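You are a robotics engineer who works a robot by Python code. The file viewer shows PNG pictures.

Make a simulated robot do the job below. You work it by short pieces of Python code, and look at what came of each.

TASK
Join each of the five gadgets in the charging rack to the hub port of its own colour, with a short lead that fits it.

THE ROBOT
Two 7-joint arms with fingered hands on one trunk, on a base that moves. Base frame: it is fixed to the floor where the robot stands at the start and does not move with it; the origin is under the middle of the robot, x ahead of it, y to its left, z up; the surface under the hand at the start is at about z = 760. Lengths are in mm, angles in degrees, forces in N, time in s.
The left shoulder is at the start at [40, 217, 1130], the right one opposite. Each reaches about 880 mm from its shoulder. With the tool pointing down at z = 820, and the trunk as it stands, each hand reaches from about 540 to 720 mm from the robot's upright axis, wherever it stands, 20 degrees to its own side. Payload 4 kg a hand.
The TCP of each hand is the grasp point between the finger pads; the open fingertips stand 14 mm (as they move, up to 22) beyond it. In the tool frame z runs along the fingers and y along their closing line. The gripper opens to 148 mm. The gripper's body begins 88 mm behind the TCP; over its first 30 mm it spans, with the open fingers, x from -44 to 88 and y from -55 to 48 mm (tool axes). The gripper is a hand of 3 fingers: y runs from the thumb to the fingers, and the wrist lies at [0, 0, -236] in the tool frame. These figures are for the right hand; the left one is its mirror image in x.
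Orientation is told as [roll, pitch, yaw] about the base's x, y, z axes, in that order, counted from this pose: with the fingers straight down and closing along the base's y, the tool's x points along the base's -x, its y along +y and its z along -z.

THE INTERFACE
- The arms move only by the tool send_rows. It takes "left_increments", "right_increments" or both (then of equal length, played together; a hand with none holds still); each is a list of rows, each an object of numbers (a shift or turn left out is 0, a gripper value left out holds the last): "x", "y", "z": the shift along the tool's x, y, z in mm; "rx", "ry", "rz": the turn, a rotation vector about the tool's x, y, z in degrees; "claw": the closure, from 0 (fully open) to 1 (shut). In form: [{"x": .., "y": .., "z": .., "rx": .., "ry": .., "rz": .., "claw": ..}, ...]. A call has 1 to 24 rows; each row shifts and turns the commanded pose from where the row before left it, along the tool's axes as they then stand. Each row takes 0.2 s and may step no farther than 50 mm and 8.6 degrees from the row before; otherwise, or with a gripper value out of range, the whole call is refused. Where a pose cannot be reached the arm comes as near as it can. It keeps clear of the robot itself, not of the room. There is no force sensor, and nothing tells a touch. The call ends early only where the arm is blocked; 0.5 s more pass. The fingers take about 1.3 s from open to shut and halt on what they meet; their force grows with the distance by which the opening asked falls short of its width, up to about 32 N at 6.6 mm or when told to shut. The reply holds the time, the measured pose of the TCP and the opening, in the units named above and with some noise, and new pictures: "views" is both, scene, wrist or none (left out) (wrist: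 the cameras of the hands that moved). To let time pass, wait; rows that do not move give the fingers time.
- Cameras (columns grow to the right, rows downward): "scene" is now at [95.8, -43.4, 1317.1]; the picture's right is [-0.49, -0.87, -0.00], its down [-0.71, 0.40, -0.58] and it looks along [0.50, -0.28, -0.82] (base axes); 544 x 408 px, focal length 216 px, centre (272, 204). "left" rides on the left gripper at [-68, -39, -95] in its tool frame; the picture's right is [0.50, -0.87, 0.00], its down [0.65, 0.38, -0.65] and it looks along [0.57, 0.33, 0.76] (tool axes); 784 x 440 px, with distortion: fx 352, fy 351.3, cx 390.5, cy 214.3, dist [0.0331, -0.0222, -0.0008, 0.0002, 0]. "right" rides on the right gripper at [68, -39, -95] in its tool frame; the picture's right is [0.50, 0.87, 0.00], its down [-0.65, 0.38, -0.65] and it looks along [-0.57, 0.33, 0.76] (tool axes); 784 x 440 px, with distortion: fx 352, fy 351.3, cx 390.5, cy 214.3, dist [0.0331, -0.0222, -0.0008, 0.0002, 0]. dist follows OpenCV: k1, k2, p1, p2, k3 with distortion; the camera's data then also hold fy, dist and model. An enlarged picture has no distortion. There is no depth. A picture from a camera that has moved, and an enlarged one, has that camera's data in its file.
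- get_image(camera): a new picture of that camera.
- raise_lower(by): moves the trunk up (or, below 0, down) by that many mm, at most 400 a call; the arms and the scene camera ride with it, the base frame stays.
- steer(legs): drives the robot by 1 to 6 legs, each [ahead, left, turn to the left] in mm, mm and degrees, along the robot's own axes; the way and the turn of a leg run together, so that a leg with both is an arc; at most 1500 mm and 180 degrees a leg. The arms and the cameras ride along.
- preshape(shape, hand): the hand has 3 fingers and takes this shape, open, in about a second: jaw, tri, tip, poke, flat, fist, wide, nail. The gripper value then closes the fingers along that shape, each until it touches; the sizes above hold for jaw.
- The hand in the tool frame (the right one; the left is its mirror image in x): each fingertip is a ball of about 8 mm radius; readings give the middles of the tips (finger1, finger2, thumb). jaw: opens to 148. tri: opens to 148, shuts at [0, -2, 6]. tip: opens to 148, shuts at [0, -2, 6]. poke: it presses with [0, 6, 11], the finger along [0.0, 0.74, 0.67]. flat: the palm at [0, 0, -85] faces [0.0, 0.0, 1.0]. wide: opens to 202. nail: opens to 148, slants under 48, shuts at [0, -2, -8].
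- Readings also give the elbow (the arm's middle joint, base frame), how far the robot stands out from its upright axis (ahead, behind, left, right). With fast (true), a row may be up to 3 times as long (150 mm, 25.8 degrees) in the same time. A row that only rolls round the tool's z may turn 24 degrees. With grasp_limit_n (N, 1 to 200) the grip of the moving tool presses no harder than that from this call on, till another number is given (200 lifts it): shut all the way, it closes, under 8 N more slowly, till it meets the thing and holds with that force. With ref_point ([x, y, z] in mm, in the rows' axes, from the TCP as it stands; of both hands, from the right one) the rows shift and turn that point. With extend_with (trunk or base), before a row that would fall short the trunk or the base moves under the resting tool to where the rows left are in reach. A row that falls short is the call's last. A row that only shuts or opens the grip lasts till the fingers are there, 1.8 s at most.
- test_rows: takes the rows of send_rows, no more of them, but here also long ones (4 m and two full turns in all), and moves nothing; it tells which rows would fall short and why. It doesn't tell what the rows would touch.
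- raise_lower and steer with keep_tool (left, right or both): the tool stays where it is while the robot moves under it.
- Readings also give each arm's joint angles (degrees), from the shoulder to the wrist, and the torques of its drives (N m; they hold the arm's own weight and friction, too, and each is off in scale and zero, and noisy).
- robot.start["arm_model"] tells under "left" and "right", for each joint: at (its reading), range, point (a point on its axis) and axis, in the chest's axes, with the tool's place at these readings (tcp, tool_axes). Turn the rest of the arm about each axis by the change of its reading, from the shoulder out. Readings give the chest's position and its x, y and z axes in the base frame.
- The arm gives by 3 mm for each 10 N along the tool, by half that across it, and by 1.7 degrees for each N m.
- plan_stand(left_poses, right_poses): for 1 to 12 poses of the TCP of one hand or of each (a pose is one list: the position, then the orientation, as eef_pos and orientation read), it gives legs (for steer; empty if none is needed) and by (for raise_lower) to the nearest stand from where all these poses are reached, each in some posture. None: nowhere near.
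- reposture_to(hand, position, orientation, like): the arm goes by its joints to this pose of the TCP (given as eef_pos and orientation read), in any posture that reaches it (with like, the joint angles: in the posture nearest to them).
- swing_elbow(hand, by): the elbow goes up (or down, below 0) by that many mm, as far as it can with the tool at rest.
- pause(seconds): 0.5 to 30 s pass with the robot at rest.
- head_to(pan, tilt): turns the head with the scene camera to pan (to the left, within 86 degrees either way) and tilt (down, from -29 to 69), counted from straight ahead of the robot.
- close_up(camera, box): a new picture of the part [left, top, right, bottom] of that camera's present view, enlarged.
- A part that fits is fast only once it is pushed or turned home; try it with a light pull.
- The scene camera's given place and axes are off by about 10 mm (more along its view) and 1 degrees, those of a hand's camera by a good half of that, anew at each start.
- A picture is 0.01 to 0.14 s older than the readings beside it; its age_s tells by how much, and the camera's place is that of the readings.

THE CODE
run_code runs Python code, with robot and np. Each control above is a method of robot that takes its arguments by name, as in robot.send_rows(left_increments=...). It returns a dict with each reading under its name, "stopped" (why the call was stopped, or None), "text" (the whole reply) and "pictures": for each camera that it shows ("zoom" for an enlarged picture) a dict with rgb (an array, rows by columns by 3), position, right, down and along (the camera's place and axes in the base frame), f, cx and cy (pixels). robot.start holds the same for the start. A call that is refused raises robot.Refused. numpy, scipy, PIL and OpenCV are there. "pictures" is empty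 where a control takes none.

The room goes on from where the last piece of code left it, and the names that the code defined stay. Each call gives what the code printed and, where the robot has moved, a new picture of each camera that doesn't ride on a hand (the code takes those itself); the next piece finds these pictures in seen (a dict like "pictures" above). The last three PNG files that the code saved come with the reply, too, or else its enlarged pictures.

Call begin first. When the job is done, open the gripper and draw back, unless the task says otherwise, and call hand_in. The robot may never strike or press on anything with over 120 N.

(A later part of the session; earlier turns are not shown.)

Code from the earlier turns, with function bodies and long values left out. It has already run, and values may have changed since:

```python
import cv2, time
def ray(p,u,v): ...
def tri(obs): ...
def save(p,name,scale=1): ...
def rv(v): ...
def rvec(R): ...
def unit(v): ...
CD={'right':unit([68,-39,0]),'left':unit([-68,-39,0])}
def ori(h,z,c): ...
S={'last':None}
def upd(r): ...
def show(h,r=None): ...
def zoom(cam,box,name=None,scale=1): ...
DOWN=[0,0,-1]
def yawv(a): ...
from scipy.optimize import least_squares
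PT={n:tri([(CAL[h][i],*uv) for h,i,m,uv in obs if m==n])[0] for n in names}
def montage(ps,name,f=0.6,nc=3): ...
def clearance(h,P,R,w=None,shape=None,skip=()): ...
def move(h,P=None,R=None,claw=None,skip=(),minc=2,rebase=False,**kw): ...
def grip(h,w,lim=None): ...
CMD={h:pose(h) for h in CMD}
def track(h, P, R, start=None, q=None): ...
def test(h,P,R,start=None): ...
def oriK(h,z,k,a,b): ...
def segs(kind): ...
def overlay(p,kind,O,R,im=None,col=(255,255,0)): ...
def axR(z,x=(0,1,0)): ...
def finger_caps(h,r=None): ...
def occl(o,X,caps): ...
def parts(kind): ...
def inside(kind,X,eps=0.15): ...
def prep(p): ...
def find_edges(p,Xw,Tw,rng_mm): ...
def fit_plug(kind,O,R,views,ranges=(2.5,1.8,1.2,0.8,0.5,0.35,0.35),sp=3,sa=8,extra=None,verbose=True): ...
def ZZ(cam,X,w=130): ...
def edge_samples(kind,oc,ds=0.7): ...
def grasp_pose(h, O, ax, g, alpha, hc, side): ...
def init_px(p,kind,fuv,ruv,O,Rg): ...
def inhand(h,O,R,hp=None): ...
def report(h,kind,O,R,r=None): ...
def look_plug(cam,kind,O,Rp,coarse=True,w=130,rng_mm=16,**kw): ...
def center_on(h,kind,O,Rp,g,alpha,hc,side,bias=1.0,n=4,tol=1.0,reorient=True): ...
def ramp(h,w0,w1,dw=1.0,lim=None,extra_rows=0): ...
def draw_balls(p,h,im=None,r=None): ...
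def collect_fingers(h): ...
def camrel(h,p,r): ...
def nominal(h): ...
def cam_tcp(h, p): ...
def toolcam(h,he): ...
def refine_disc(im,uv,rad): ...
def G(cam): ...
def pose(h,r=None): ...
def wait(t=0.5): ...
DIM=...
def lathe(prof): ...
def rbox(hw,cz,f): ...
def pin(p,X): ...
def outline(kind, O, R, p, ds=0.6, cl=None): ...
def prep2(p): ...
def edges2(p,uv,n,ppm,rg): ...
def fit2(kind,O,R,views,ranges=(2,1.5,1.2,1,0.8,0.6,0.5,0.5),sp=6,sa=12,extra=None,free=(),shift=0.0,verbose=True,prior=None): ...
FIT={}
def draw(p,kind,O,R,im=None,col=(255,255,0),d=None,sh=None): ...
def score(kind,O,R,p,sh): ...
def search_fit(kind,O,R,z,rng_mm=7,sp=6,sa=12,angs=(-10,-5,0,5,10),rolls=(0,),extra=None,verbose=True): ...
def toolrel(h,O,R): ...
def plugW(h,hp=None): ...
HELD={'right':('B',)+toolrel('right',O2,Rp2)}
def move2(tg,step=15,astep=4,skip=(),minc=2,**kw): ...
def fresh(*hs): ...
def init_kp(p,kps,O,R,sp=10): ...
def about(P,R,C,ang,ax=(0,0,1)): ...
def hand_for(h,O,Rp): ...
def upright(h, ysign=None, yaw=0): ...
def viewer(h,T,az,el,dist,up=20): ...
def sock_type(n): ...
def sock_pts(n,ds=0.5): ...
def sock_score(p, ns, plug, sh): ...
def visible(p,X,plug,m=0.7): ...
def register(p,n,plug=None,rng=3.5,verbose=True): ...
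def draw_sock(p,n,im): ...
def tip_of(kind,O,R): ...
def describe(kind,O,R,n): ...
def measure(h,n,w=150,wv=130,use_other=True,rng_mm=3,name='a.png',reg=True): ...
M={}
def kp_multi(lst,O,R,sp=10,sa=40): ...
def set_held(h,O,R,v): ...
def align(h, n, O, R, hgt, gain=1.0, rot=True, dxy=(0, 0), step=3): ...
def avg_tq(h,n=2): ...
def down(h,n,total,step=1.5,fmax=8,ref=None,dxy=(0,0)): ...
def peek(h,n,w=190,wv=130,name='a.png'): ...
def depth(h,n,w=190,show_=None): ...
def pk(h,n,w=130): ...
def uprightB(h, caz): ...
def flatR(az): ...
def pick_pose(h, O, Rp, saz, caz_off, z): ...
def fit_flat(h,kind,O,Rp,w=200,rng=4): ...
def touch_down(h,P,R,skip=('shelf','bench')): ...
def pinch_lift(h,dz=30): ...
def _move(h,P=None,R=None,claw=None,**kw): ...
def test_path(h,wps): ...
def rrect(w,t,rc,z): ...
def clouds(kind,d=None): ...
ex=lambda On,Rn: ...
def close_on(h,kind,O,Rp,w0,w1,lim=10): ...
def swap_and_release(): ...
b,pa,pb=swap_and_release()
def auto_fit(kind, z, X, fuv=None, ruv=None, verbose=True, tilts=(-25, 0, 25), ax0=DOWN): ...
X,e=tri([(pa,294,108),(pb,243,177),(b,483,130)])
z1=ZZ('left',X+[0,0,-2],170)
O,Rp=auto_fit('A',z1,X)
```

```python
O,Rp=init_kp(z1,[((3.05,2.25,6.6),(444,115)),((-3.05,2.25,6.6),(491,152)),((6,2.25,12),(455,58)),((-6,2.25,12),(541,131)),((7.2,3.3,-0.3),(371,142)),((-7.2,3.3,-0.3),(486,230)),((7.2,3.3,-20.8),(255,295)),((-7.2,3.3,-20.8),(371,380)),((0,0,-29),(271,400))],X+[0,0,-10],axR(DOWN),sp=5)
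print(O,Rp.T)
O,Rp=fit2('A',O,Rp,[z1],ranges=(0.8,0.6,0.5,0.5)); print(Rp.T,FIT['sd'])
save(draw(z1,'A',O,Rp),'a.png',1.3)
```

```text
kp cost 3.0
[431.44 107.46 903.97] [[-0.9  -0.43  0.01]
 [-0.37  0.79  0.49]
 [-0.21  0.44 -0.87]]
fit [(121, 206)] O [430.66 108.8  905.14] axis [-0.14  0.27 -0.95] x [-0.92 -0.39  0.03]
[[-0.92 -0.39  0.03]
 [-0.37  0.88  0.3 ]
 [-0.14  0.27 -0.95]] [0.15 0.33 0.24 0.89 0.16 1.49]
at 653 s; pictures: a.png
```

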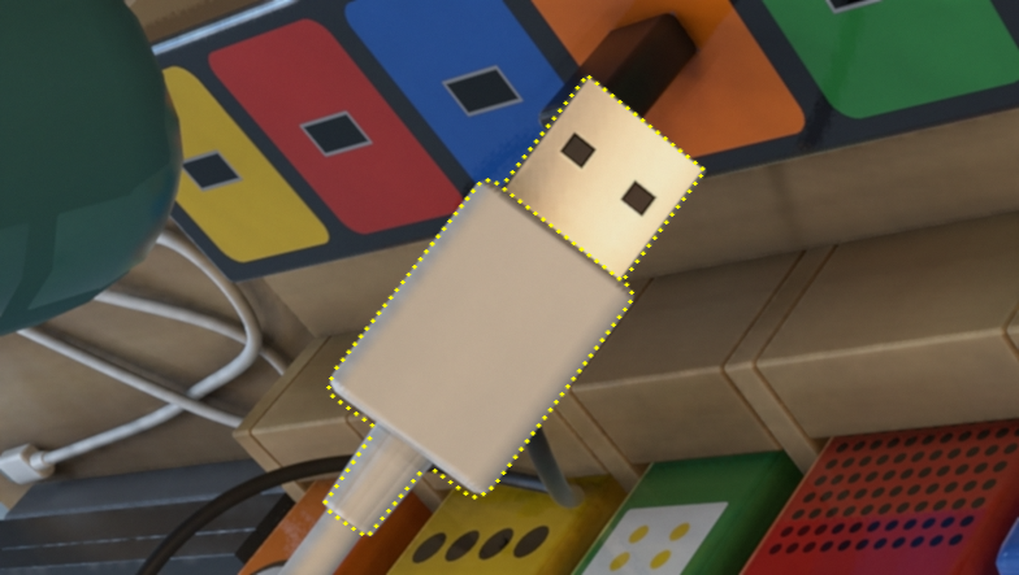

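```python
r=move('left',[420,230,940],step=15)
G('right'); Pr,Rr=pose('right'); Rn=Rr@rv([0,0,130]); Pn=np.array([412,100,1215.]); print((Rn@CD['right']).round(2),track('right',Pn,Rn))
r=move('right',Pn,Rn,step=8,astep=4,rebase=True); show('right'); wait(1.5)
Q=rv([0,0,-130]); Og=Pn+Q@(O-Pr); Rg_=Q@Rp; print(Og)
RL=grasp_pose('left',[0,0,0],DOWN,yawv(305),30,12,1)[1]
r=move('left',Og-yawv(305)*70+[0,0,40],RL,step=15); wait(0.7); show('left')
z1=ZZ('left',Og+[0,0,8],260)
montage([draw(z1,'A',Og,Rg_),z1['full']],'a.png',1,2)
```

```text
[0.1  0.98 0.19] (array([ 137.,   -2., -126.,   98.,  161.,  -56.,  116.]), 3)
right P [ 410.9  100.4 1214.4] z [ 0.    0.2  -0.98] c [0.09 0.98 0.2 ] w 4.2 q [ 128    3 -114   98  149  -66  131] stop None
[454.45  89.16 910.47]
left P [415.6 148.5 950.9] z [ 0.28 -0.41 -0.87] c [-0.96 -0.14 -0.25] w 91.4 q [  20   36  -28  128   85 -109   30] stop None
at 666 s; pictures: scene, a.png
```

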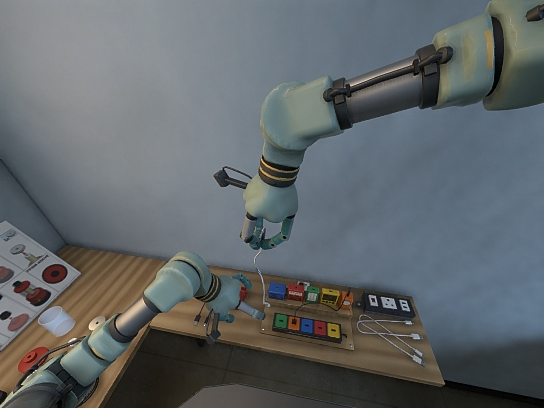

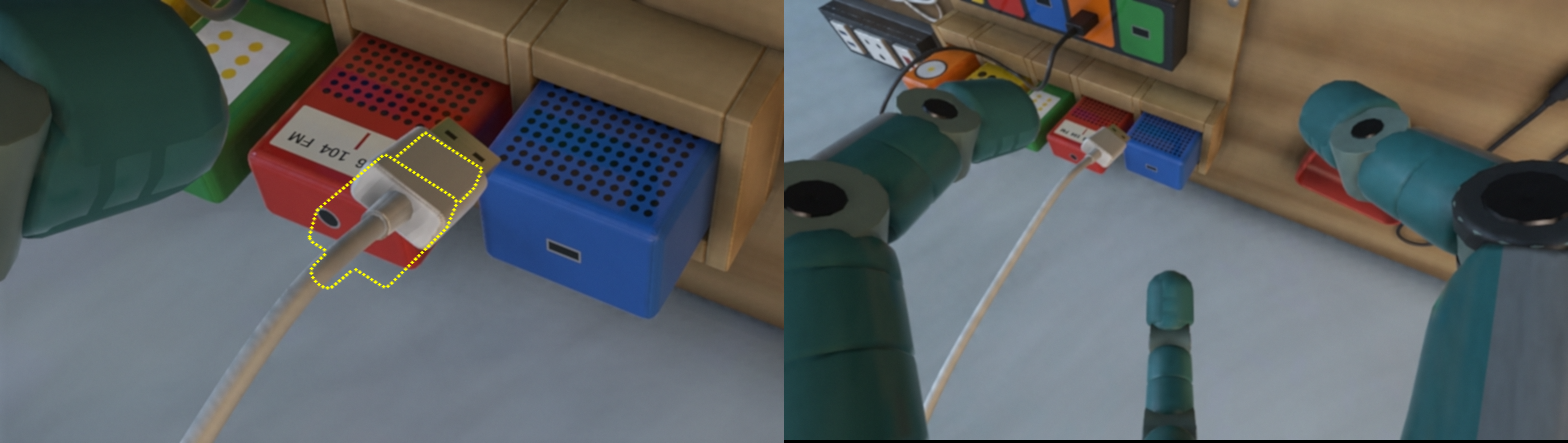

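```python
O,Rp=init_kp(z1,[((3.05,2.25,6.6),(450,135)),((-3.05,2.25,6.6),(479,157)),((6,2.25,12),(447,117)),((-6,2.25,12),(500,158)),((7.2,3.3,-20.8),(368,168)),((-7.2,3.3,-20.8),(437,215)),((-7.2,-3.3,-20.8),(422,245)),((7.2,-3.3,-20.8),(352,197)),((0,0,-29),(378,222))],Og,Rg_,sp=10)
print(O,Rp.T)
z,O,Rp=look_plug('left','A',O,Rp,coarse=False,w=140); print(Rp.T)
def g30(Rp,sgn,toward):
    n=Rp[:,1]*np.sign(Rp[:,1]@toward); return rv(-Rp[:,2]*30*sgn)@n   # sgn -1: 30 degrees clockwise seen from above
g=g30(Rp,-1,np.array([0,0,1.])); P,R=grasp_pose('left',O,Rp[:,2],g,8,12,1); print(g,P,R[:,2],R@CD['left'],track('left',P,R),clearance('left',P,R,65))
save(draw(z,'A',O,Rp),'a.png')
```

```text
kp cost 4.4
[461.69  86.21 897.97] [[-0.37 -0.93 -0.03]
 [-0.82  0.34 -0.46]
 [ 0.44 -0.14 -0.89]]
fit [(93, 148)] O [449.55  93.63 907.43] axis [ 0.47 -0.18 -0.87] x [-0.44 -0.9  -0.06]
[[-0.44 -0.89 -0.06]
 [-0.77  0.41 -0.5 ]
 [ 0.47 -0.18 -0.87]]
[ 0.44 -0.8   0.4 ] [440.8   97.47 922.64] [ 0.52 -0.29 -0.8 ] [-0.85 -0.11 -0.52] (array([  14.,   22.,  -35.,  127.,   52., -105.,   21.]), 16) {'wall': 169.70003904858345, 'shelf': 126.83673046238926, 'bench': 364.81946728033375, 'plate': 121.69956063075202, 'hub': 104.20443339146158, 'rack': 125.8084021651778, 'gB': 104.84394199908006, 'gR': 109.21624731412224, 'gG': 146.99558322449394, 'gY': 177.839063210944, 'gO': 228.5345904557783, 'tray': 129.58698251026257, 'strip': 330.8636211240147, 'other': 82.96258536306709}
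at 666 s; pictures: a.png
```

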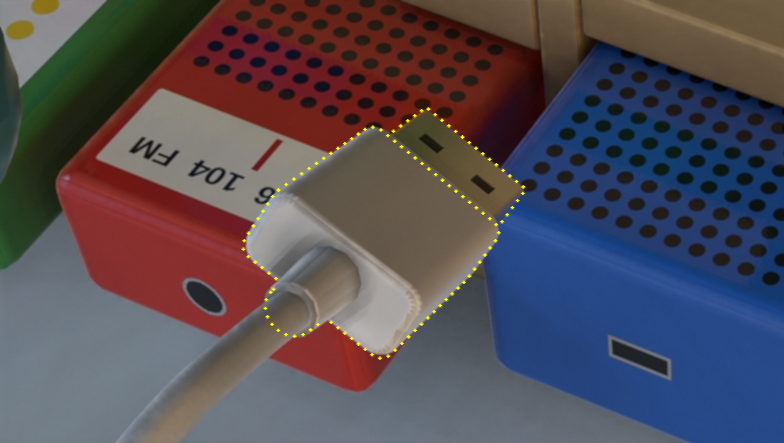

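```python
def center_on(h,kind,O,Rp,g,alpha,hc,side,bias=1.0,n=4,tol=1.0,reorient=True,baz=0):
    for i in range(n):
        P,R=grasp_pose(h,O,Rp[:,2],g,alpha,hc,side)
        gg=rv(-Rp[:,2]*baz)@unit(np.array(g,float)-Rp[:,2]*np.dot(g,Rp[:,2]))
        if i>0 or not reorient: R=CMD[h][1]
        want=O-Rp[:,2]*hc+gg*bias
        Pm,Rm=pose(h); d=want-(Pm+Rm[:,2]*6)
        print('off',d.round(1))
        if i>0 and np.linalg.norm(d)<tol: break
        Pc,Rc=CMD[h]; move(h,Pc+Rc[:,2]*6+d-R[:,2]*6,R,step=5,astep=2); wait(1.2)
        z,O,Rp=look_plug(h,kind,O,Rp,coarse=False,w=170)
    report(h,kind,O,Rp); return z,O,Rp
P,R=grasp_pose('left',O,Rp[:,2],g,6,12,1)
r=move('left',P-g*30-Rp[:,2]*10,R,claw=1-65/148,rebase=True,step=10); wait(0.7)
z,O,Rp=look_plug('left','A',O,Rp,coarse=False,w=170); g=g30(Rp,-1,np.array([0,0,1.]))
z,O,Rp=center_on('left','A',O,Rp,g,6,12,1,bias=3,baz=-60)
montage([draw(z,'A',O,Rp),z['full']],'a.png',1,2)
```

```text
fit [(108, 172)] O [450.82  93.64 907.33] axis [ 0.48 -0.18 -0.86] x [-0.44 -0.9  -0.05]
off [ 16.3 -29.3   2.8]
fit [(97, 167)] O [450.49  93.93 906.25] axis [ 0.47 -0.17 -0.86] x [-0.44 -0.9  -0.06]
off [ 0.9 -0.7 -0.2]
fit [(91, 156)] O [451.65  94.18 906.6 ] axis [ 0.47 -0.17 -0.86] x [-0.44 -0.9  -0.06]
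off [-0.5  0.5  0.2]
tips in plug frame [[43.2, -0.5, -13.8], [-16.0, -34.9, -13.9], [-17.0, 34.7, -7.2]] mean [  3.4  -0.2 -11.6] | tilt 6.7 o [-0.5  4.2 17.2] ax [0.06 0.1  0.99] x [ 0.5  -0.86  0.06]
at 673 s; pictures: scene, a.png
```

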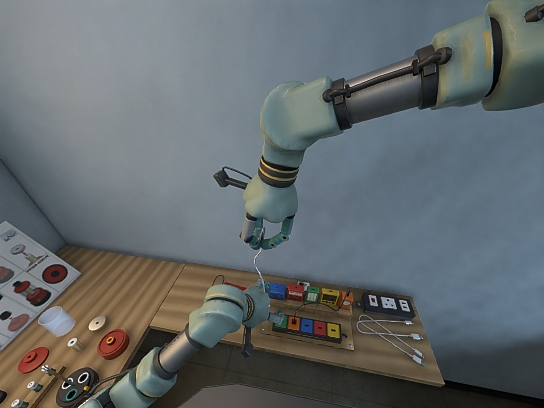

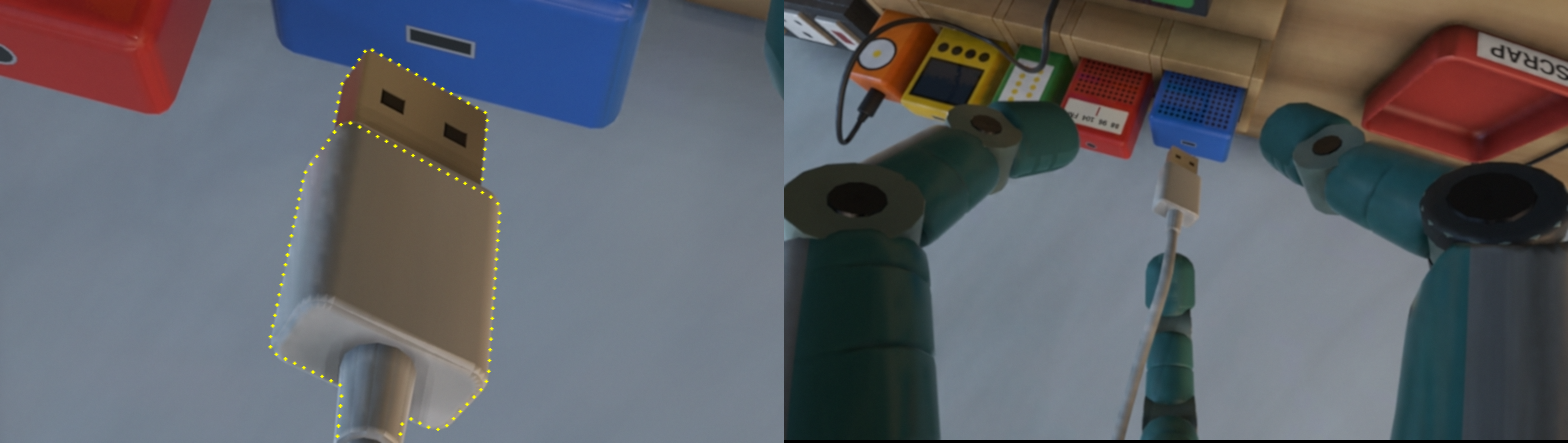

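```python
z,O2,R2=close_on('left','A',O,Rp,65,30,lim=10); print(HELD['left'][1],HELD['left'][2].T)
save(z['full'],'b.png')
```

```text
1.7 [[-7.3, 4.2, 5.7], [8.5, 6.4, 6.3], [0.3, -10.7, 6.8]]
2.5 [[-5.5, 2.6, 5.5], [7.1, 6.0, 5.7], [0.2, -9.8, 6.1]]
fit [(39, 58)] O [452.56  96.88 907.83] axis [ 0.44 -0.28 -0.85] x [-0.53 -0.85  0.  ]
tips in plug frame [[13.2, -0.7, -9.9], [3.5, -9.4, -10.9], [2.4, 7.7, -9.2]] mean [  6.4  -0.8 -10. ] | tilt 5.2 o [-2.2  6.4 16. ] ax [ 0.09 -0.    1.  ] x [ 0.54 -0.84 -0.05]
[ 5.09 -4.4  16.  ] [[-0.89  0.45 -0.05]
 [-0.45 -0.89 -0.07]
 [-0.08 -0.04  1.  ]]
at 682 s; pictures: scene, a.png, b.png
```

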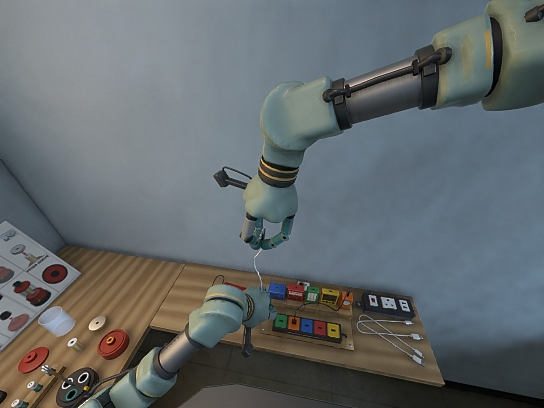

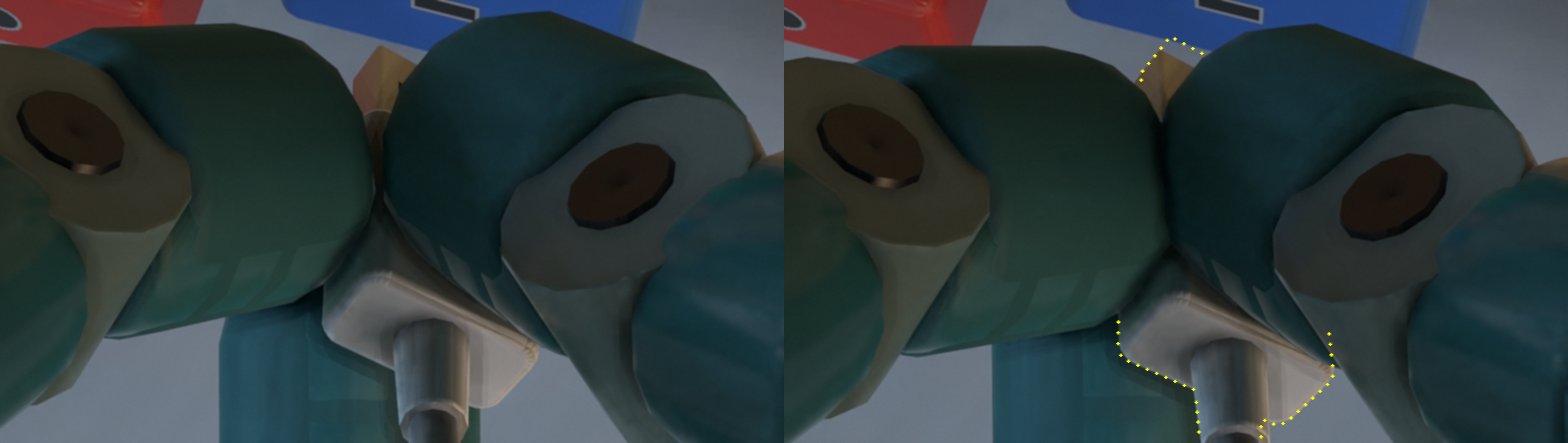

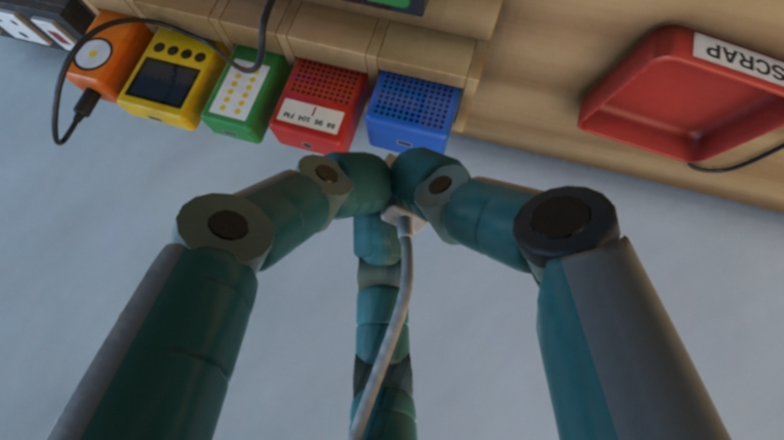

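```python
def uprightC(h,caz):
    best=None
    for s_ in (1,-1):
        Rp=upright(h,s_); Rh=hand_for(h,[0,0,0],Rp)[1]; v=(Rh@CD[h])@yawv(caz)
        if best is None or v>best[0]: best=(v,Rp)
    return best[1]
fresh()
Rr=ori('right',[0,0.2,-0.98],yawv(150)); r=move('right',[430,40,1190],Rr,step=10,astep=4)
Rr=ori('right',[0,0.2,-0.98],yawv(230)); r=move('right',[445,-50,1130],Rr,step=10,astep=4); show('right')
Pl,Rl=hand_for('left',PT['hB']+[0,0,52],uprightC('left',210)); print(Pl,Rl[:,2],Rl@CD['left'],track('left',Pl,Rl))
Pv,Rv=viewer('right',PT['hB'],259,19,310); print(Pv)
r=move('right',Pv+[0,60,110],Rv,step=12,astep=4)
r=move2({'left':(Pl+[0,0,40],Rl),'right':(Pv+[0,0,50],Rv)},step=10); show('left')
r=move2({'left':(Pl,Rl),'right':(Pv,Rv)},step=8); wait(1)
O,Rp=plugW('left')
montage([G('left'),G('right'),draw(ZZ('left',O,190),'A',O,Rp),draw(ZZ('right',O,130),'A',O,Rp)],'a.png',1,2); print(S['last']['left_fingertips'])
```

```text
right P [ 444.3  -50.3 1128.6] z [ 0.    0.2  -0.98] c [-0.65 -0.74 -0.15] w 2.6 q [ 94  30 -87 111 127 -99   3] stop None
[463.18 -41.97 865.51] [ 0.07  0.05 -1.  ] [-0.84 -0.53 -0.09] (array([  29.,  -17.,  -31.,   79.,   53., -142.,   62.]), 6)
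[ 430.36 -201.48  897.98]
left P [462.  -42.  904.7] z [ 0.08  0.05 -1.  ] c [-0.84 -0.53 -0.09] w 2.7 q [  53    2  -70   85   92 -130   90] stop None
[[-5.5, 2.6, 5.5], [7.1, 6.0, 5.7], [0.2, -9.8, 6.1]]
at 702 s; pictures: scene, a.png
```

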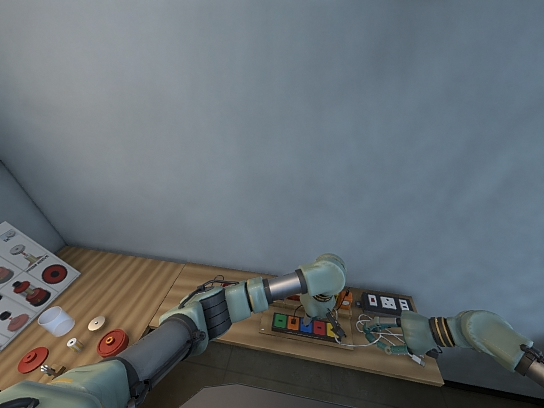

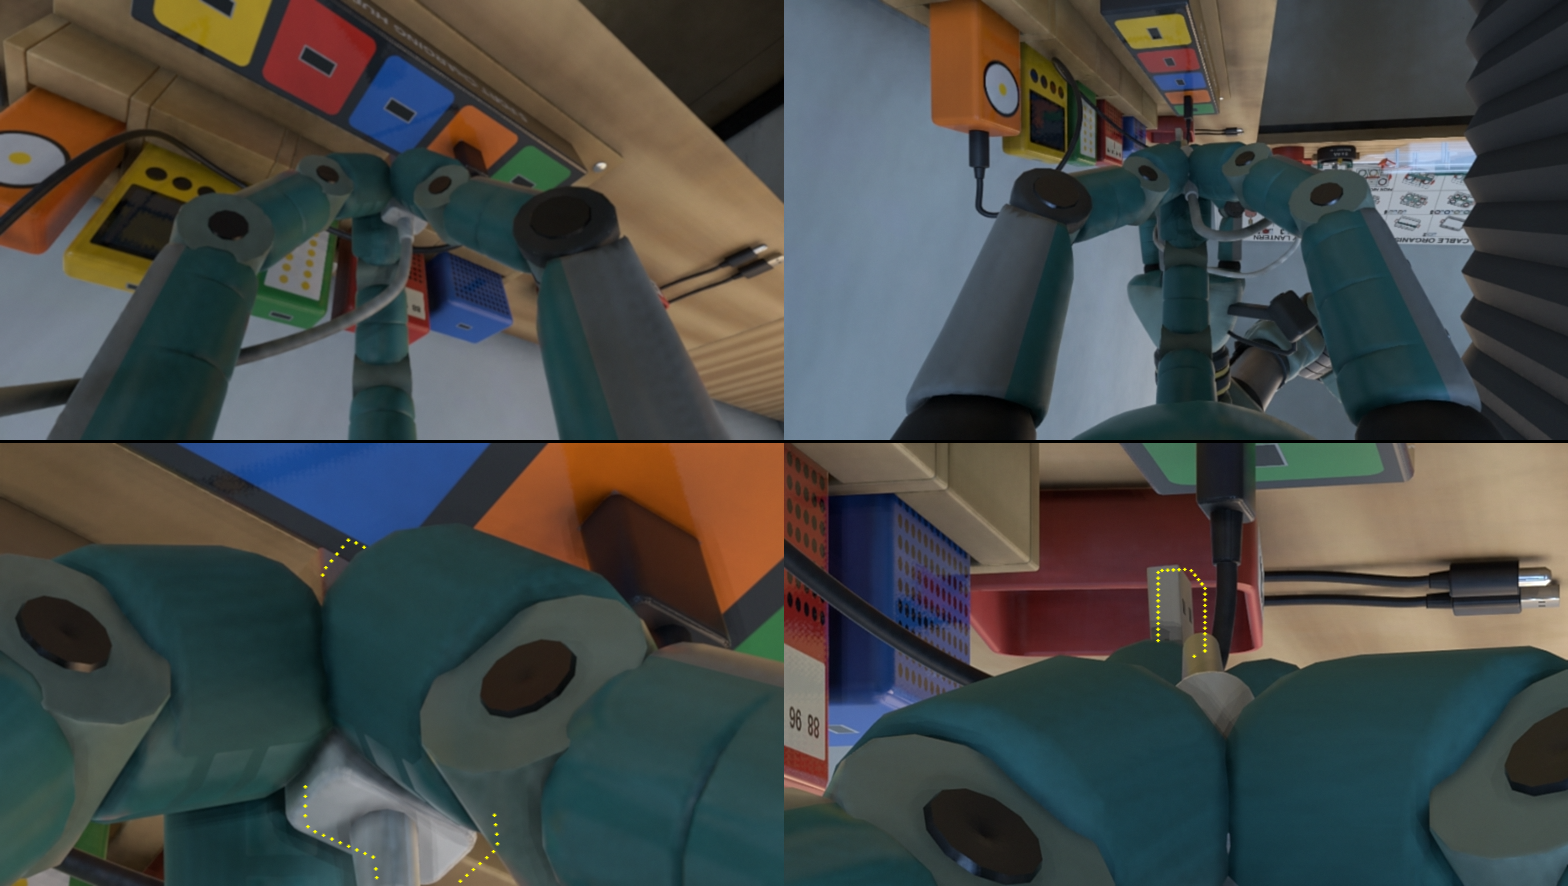

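```python
a=zoom('scene',[270,260,430,380],'a.png',2)
Pv2,Rv2=viewer('right',PT['hB'],235,17,310); print(Pv2,track('right',Pv2,Rv2),test_path('right',[(Pv2,Rv2)]),clearance('right',Pv2,Rv2)['other'])
```

```text
[ 363.34 -176.64  891.99] (array([  6.,  62., -48., 122.,  56., -28., -61.]), 22) every row is in reach 56.25076578670566
at 702 s; pictures: scene, a.png
```

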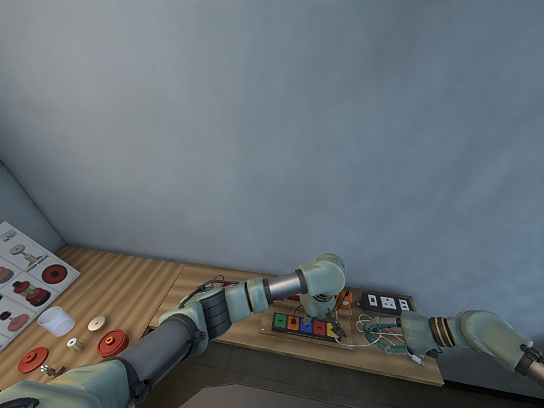

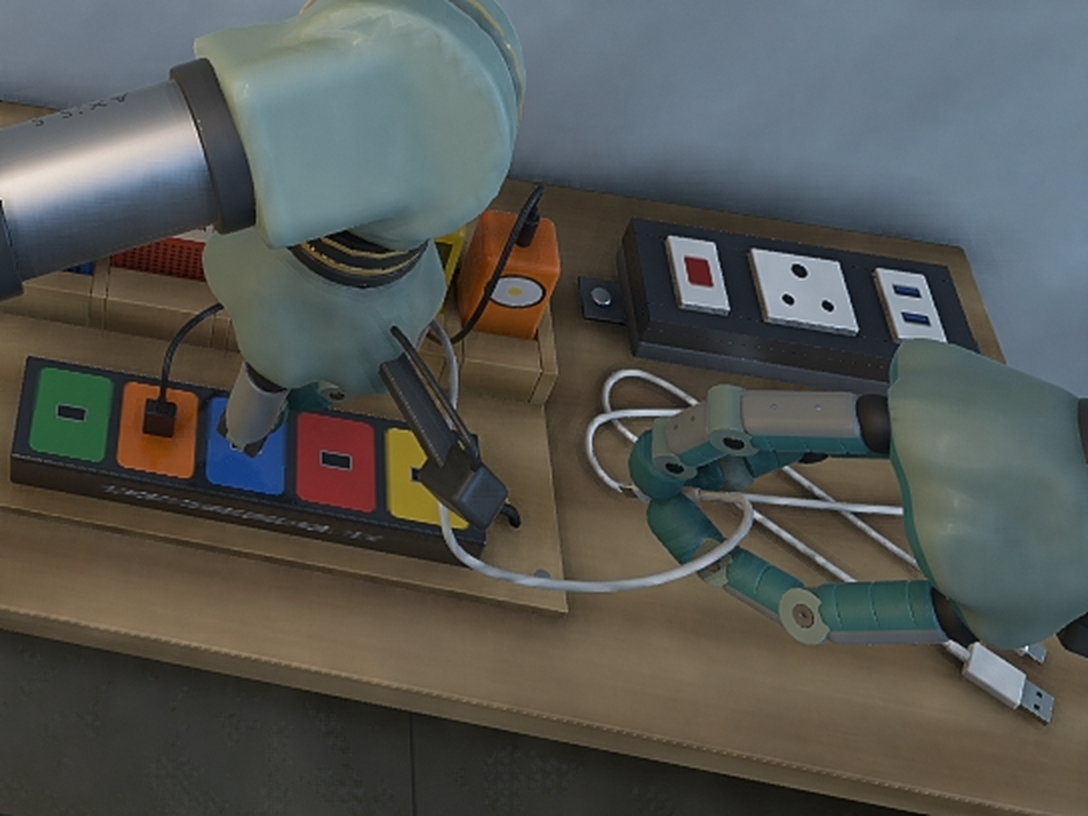

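```python
r=move('right',Pv2,Rv2,step=10,astep=4); show('right')
r=move('left',CMD['left'][0]+[0,0,-30],step=6); wait(0.8)
O,Rp=measure('left','hB',w=200); print(HELD['left'][1],HELD['left'][2].T)
```

```text
right P [ 362.  -176.2  889.7] z [ 0.46  0.65 -0.61] c [-0.36 -0.5  -0.79] w 3.0 q [  4  61 -46 122  56 -29 -60] stop None
reg hB [-0.27  0.34] score 75.3 n 27
reg hB [0.37 0.16] score 26.6 n 176
fit [(25, 53), (25, 65)] O [463.13 -36.42 818.22] axis [-0.03 -0.11 -0.99] x [-0.09 -0.99  0.11]
tip-socket [-0.01 -3.17  8.5 ] lean(x,y) [-1.6 -6.4] yaw -4.5
sd [0.13 0.18 0.12 0.32 0.55 0.82]
[ 4.68 -3.44 16.9 ] [[-0.91  0.39 -0.17]
 [-0.38 -0.92 -0.09]
 [-0.19 -0.01  0.98]]
at 707 s; pictures: scene, a.png
```

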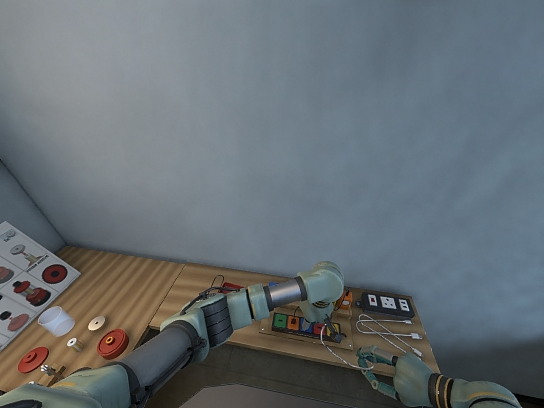

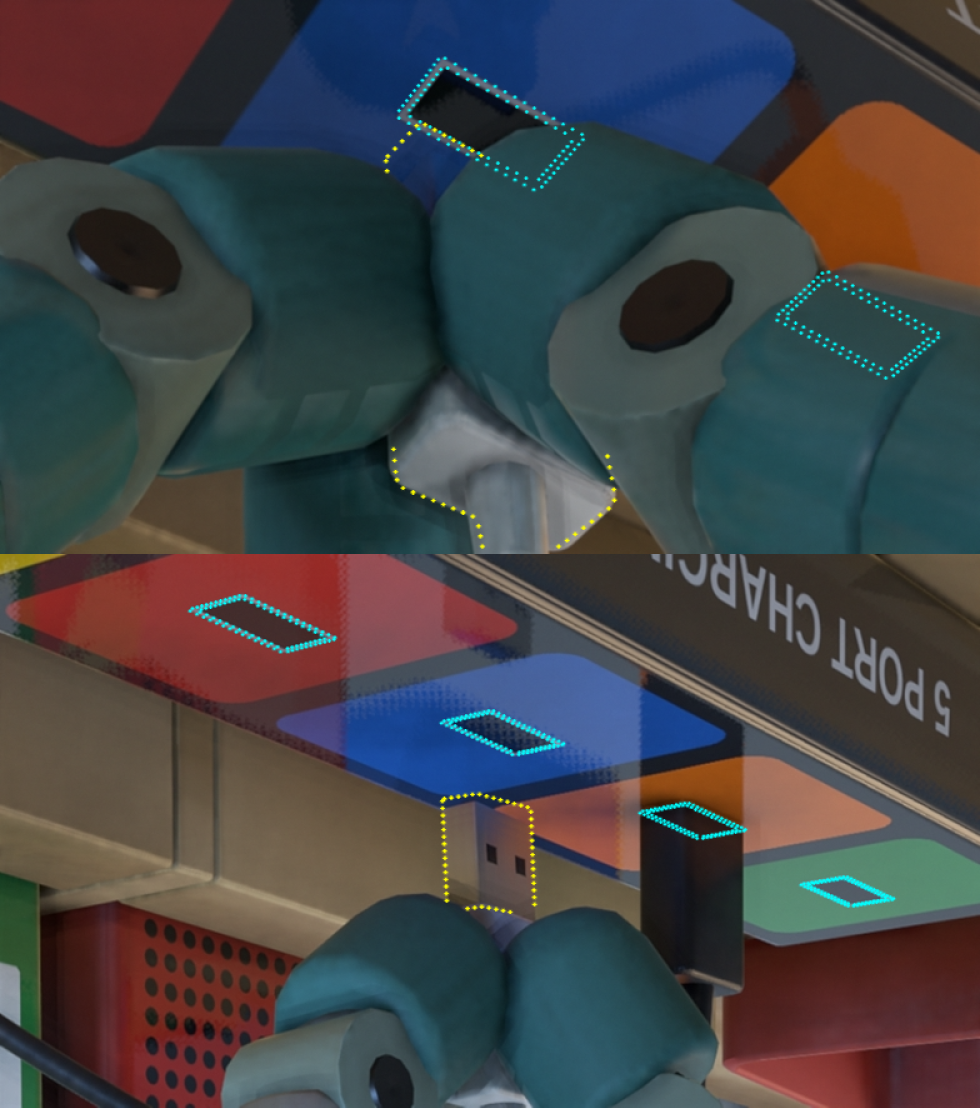

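```python
def crop(p,c,size=(200,150),k=4,gam=0.7,ov=None):
    x0=int(np.clip(c[0]-size[0]/2,0,p['rgb'].shape[1]-size[0])); y0=int(np.clip(c[1]-size[1]/2,0,p['rgb'].shape[0]-size[1]))
    im=p['rgb'][y0:y0+size[1],x0:x0+size[0]].astype(float); im=np.clip(im/np.percentile(im,99.5),0,1)**gam*255
    im=cv2.resize(im.astype(np.uint8),None,fx=k,fy=k,interpolation=cv2.INTER_CUBIC)
    for x in range(int(np.ceil(x0/20)*20),x0+size[0],20): X_=int((x-x0+0.5)*k); cv2.line(im,(X_,0),(X_,10),(255,255,0),1); cv2.putText(im,str(x),(X_-12,22),0,0.4,(255,255,0),1)
    for y in range(int(np.ceil(y0/20)*20),y0+size[1],20): Y_=int((y-y0+0.5)*k); cv2.line(im,(0,Y_),(10,Y_),(255,255,0),1); cv2.putText(im,str(y),(12,Y_+4),0,0.4,(255,255,0),1)
    if ov:
        kind,O,R=ov
        for uv in outline(kind,O,R,p,0.8)[3]: cv2.circle(im,tuple(((uv-[x0,y0]+0.5)*k*16).astype(int)),20,(255,255,0),-1,cv2.LINE_AA,4)
    return im,(x0,y0,k)
def cuv(info,x,y): return (info[0]+(x+0.5)/info[2]-0.5,info[1]+(y+0.5)/info[2]-0.5)
v0,v1=M['vs']; t=tip_of('A',O,Rp)
c0,i0=crop(v0,pin(v0,np.array([t]))[0]+[-10,0],(170,130),4); c1,i1=crop(v1,pin(v1,np.array([O+Rp[:,2]*6]))[0],(170,130),4)
montage([c0,c1],'a.png',1,2); print(i0,i1)
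```

```text
(273, 72, 4) (306, 178, 4)
at 707 s; pictures: a.png
```

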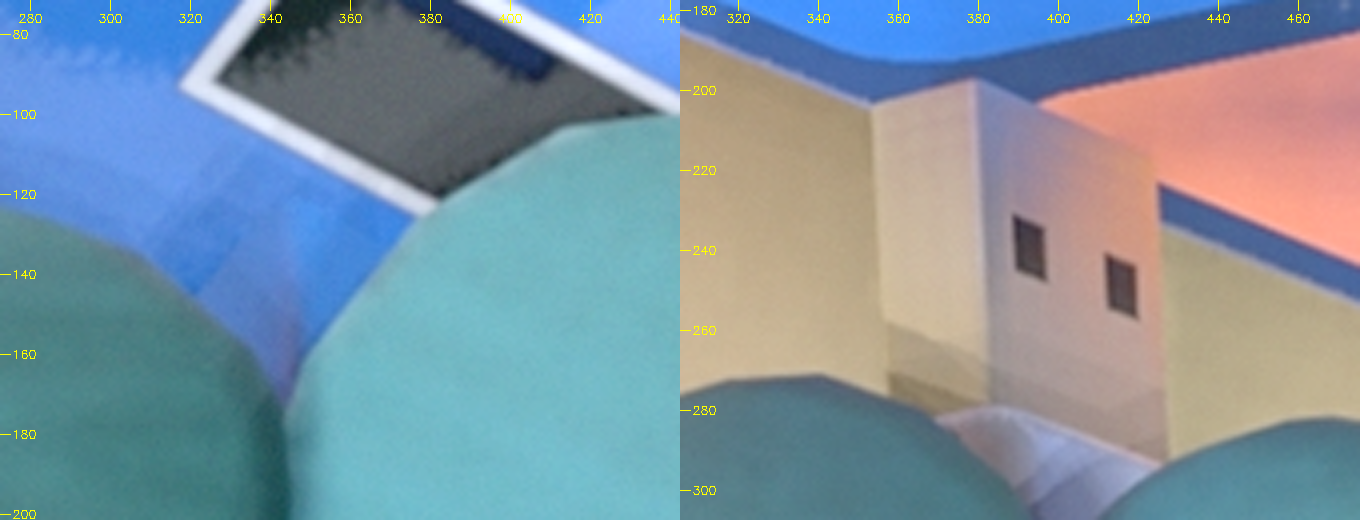

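```python
def fit_kp(kind,O,R,vs,kps,mask_own=True,sig=0.1):
    def ex(On,Rn):
        out=[]
        for p,kp in zip(vs,kps):
            if not kp: continue
            ppm=p['f']/((On-p['position'])@p['along'])
            out.append(((pin(p,np.array([k[0] for k in kp],float)@Rn.T+On)-np.array([k[1] for k in kp],float))/ppm/sig).ravel())
        return np.concatenate(out)
    s=least_squares(lambda x:np.r_[ex(O+x[:3],R@rv(x[3:])),x[:3]/3,x[3:]/8],np.zeros(6)); O,R=O+s.x[:3],R@rv(s.x[3:])
    v2=[dict(v) for v in vs]
    if mask_own: v2[0]['caps']=np.vstack([vs[0]['caps'],np.r_[O+R[:,2]*7,10]])
    O,R=fit2(kind,O,R,v2,ranges=(1.0,0.7,0.5,0.4,0.4),extra=ex); print('kp res mm',(ex(O,R)*sig).round(2)); return O,R
k0=[((6,2.25,12),cuv(i0,283,200))]
k1=[(a,cuv(i1,b[0]-680,b[1])) for a,b in [((6,-2.25,12),(873,103)),((6,2.25,12),(975,78)),((-6,2.25,12),(1156,152)),((3.05,2.25,6.8),(1029,247)),((-3.05,2.25,6.8),(1122,286))]]
O,Rp=fit_kp('A',O,Rp,[v0,v1],[k0,k1]); describe('A',O,Rp,'hB'); set_held('left',O,Rp,v0); print(HELD['left'][1],HELD['left'][2].T,FIT['sd'])
montage([draw(v,'A',O,Rp) for v in (v0,v1)],'a.png',1,2)
```

```text
fit [(27, 34), (28, 58)] O [463.92 -35.21 818.94] axis [ 0.05 -0.01 -1.  ] x [-0.05 -1.    0.01]
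kp res mm [ 0.13 -0.13 -0.19  0.02  0.04 -0.06  0.06  0.15  0.    0.   -0.03 -0.03]
tip-socket [ 1.72 -0.72  9.16] lean(x,y) [ 2.9 -0.5] yaw -2.3
[ 6.18 -3.27 16.31] [[-0.91  0.42 -0.06]
 [-0.42 -0.91 -0.02]
 [-0.07  0.01  1.  ]] [0.08 0.09 0.06 0.2  0.25 0.49]
at 707 s; pictures: a.png
```

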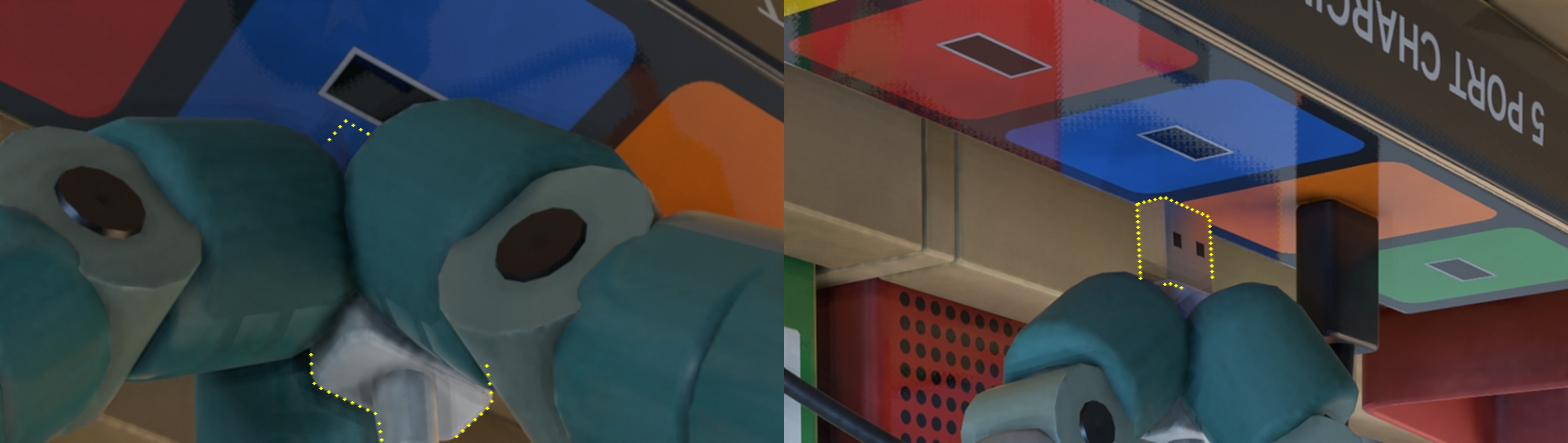

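```python
def views(h,n,w=170,wv=130):
    o='left' if h=='right' else 'right'; kind=HELD[h][0]; G(h); G(o); O,R=plugW(h); C=(tip_of(kind,O,R)+PT[n])/2
    vs=[register(ZZ(h,C*0.35+0.65*(O-R[:,2]*8),w),n,(kind,O,R)),register(ZZ(o,C*0.6+0.4*O,wv),n,(kind,O,R))]
    M['vs']=vs; return vs,O+vs[0]['reg'],R
def crops(kind,O,R,vs,name='a.png',size=(170,130)):
    t=tip_of(kind,O,R); a=[];b=[];M['ci']=[]
    for v in vs:
        c=pin(v,np.array([t-R[:,2]*3]))[0]; im,inf=crop(v,c,size,4); a.append(im); M['ci'].append(inf); b.append(crop(v,c,size,4,ov=(kind,O,R))[0])
    montage(a+b,name,1,2)
r=align('left','hB',O,Rp,2.5); wait(0.8)
vs,O,Rp=views('left','hB',200); describe('A',O,Rp,'hB')
O,Rp=fit2('A',O,Rp,vs,ranges=(0.9,0.7,0.5,0.4),sp=0.6,sa=1); describe('A',O,Rp,'hB')
crops('A',O,Rp,vs)
```

```text
reg hB [0.36 1.29] score 63.8 n 18
reg hB [0.29 0.19] score 24.0 n 170
tip-socket [ 0.46 -0.23  2.13] lean(x,y) [-0.1  0. ] yaw -0.2
fit [(35, 52), (38, 73)] O [462.96 -35.04 812.2 ] axis [-0.01  0.   -1.  ] x [-0.03 -1.   -0.  ]
tip-socket [ 0.08 -0.39  2.41] lean(x,y) [-0.4  0.2] yaw -0.9
at 709 s; pictures: scene, a.png
```

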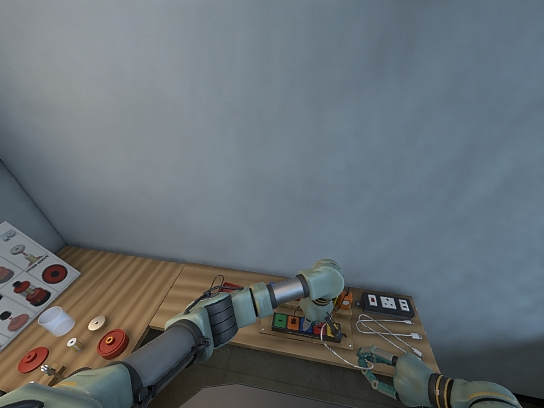

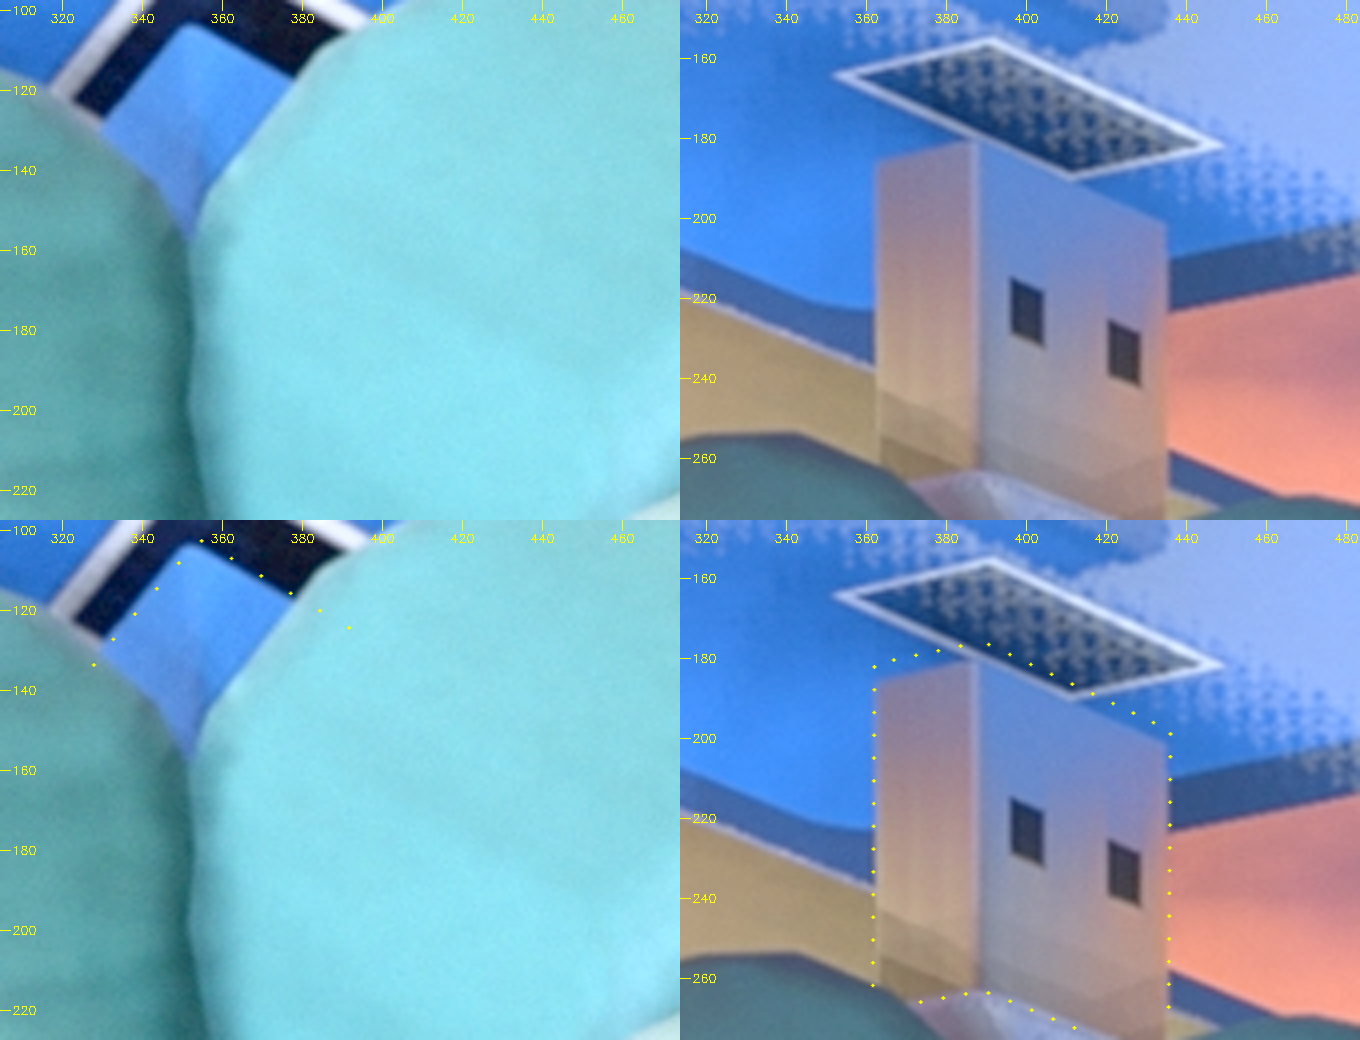

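```python
i0,i1=M['ci']
k0=[((6,2.25,12),cuv(i0,188,20))]
k1=[(a,cuv(i1,b[0]-680,b[1])) for a,b in [((6,-2.25,12),(876,163)),((6,2.25,12),(975,142)),((-6,2.25,12),(1167,222)),((3.05,2.25,6.8),(1027,312)),((-3.05,2.25,6.8),(1125,353))]]
O,Rp=fit_kp('A',O,Rp,vs,[k0,k1],sig=0.05); describe('A',O,Rp,'hB'); set_held('left',O,Rp,vs[0])
r=align('left','hB',O,Rp,2,rot=False); M['ref']=avg_tq('left',3)
ims=[]
down('left','hB',4.5,1.5,6); ims+=[pk('left','hB'),pk('right','hB')]
montage(ims,'a.png',1,2)
```

```text
fit [(14, 39), (30, 65)] O [462.54 -35.43 812.96] axis [ 0.   -0.01 -1.  ] x [-0.02 -1.    0.01]
kp res mm [-0.01 -0.01 -0.18 -0.01  0.13 -0.11  0.05  0.04  0.03  0.04 -0.03  0.02]
tip-socket [-0.21 -0.93  3.16] lean(x,y) [ 0.2 -0.5] yaw -0.6
down 1.5 F [0.1 0.1 0.1] tip(hand) [-1.7  0.4 -0. ] lag [-1.1 -0.2 -0.7] 2.7
down 3.0 F [ 0.7 -0.2 -0. ] tip(hand) [-1.7  1.1 -0.7] lag [-1.1  0.5  0.2] 2.8
down 4.5 F [ 1.  -0.4  1.1] tip(hand) [ 0.1 -1.6 -2.5] lag [ 0.6 -2.1 -0.1] 2.8
at 714 s; pictures: scene, a.png
```

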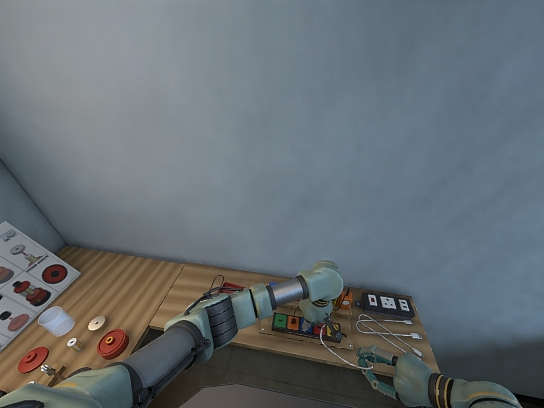

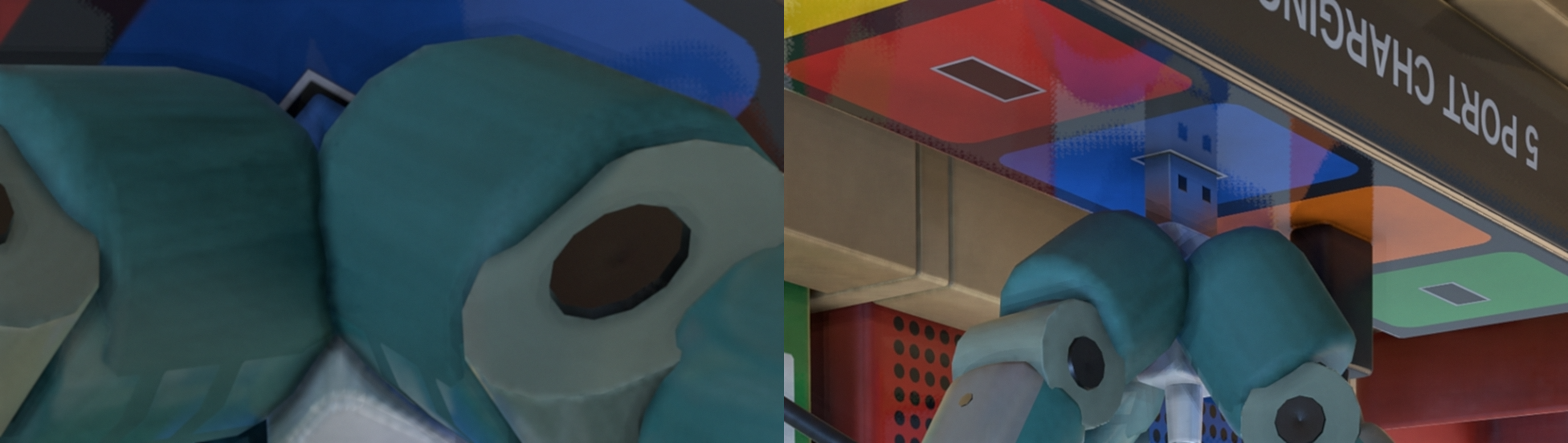

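```python
r=grip('left',0,22); wait(0.5); ims=[]
for i in range(4):
    ok=down('left','hB',4,2,21); ims.append(pk('right','hB'))
    if not ok: break
montage(ims,'a.png',1,2); print(S['last']['left_fingertips'])
```

```text
down 2.0 F [-0.1 -0.4  3.3] tip(hand) [-0.9 -0.1 -2.3] lag [-0.3 -0.7  2. ] 1.6
down 4.0 F [-1.  -2.2  3.1] tip(hand) [-2.2 -1.6 -6.7] lag [-1.6 -2.2 -0.3] 1.3
down 2.0 F [-1.5 -2.2  3.6] tip(hand) [-0.5 -1.4 -6.6] lag [ 0.1 -1.9  1.8] 1.3
down 4.0 F [-1.1 -2.6  4.2] tip(hand) [-0.6 -1.8 -8.6] lag [ 0.  -2.3  1.7] 1.3
down 2.0 F [-2.4 -2.4  4.7] tip(hand) [ -1.   -2.1 -12.3] lag [-0.4 -2.6  0.1] 1.3
down 4.0 F [-2.7 -3.4  5.8] tip(hand) [ -0.2  -0.9 -12.1] lag [ 0.4 -1.4  2.2] 1.1
down 2.0 F [-1.3 -4.3  3.4] tip(hand) [ -1.   -2.7 -15.6] lag [-0.4 -3.2  0.8] 0.8
down 4.0 F [-2.7 -2.5  7.3] tip(hand) [ -1.   -2.8 -15.7] lag [-0.3 -3.2  2.6] 0.8
[[-1.9, -2.1, 3.1], [-2.3, 7.3, 3.1], [0.7, -7.4, 4.8]]
at 723 s; pictures: scene, a.png
```

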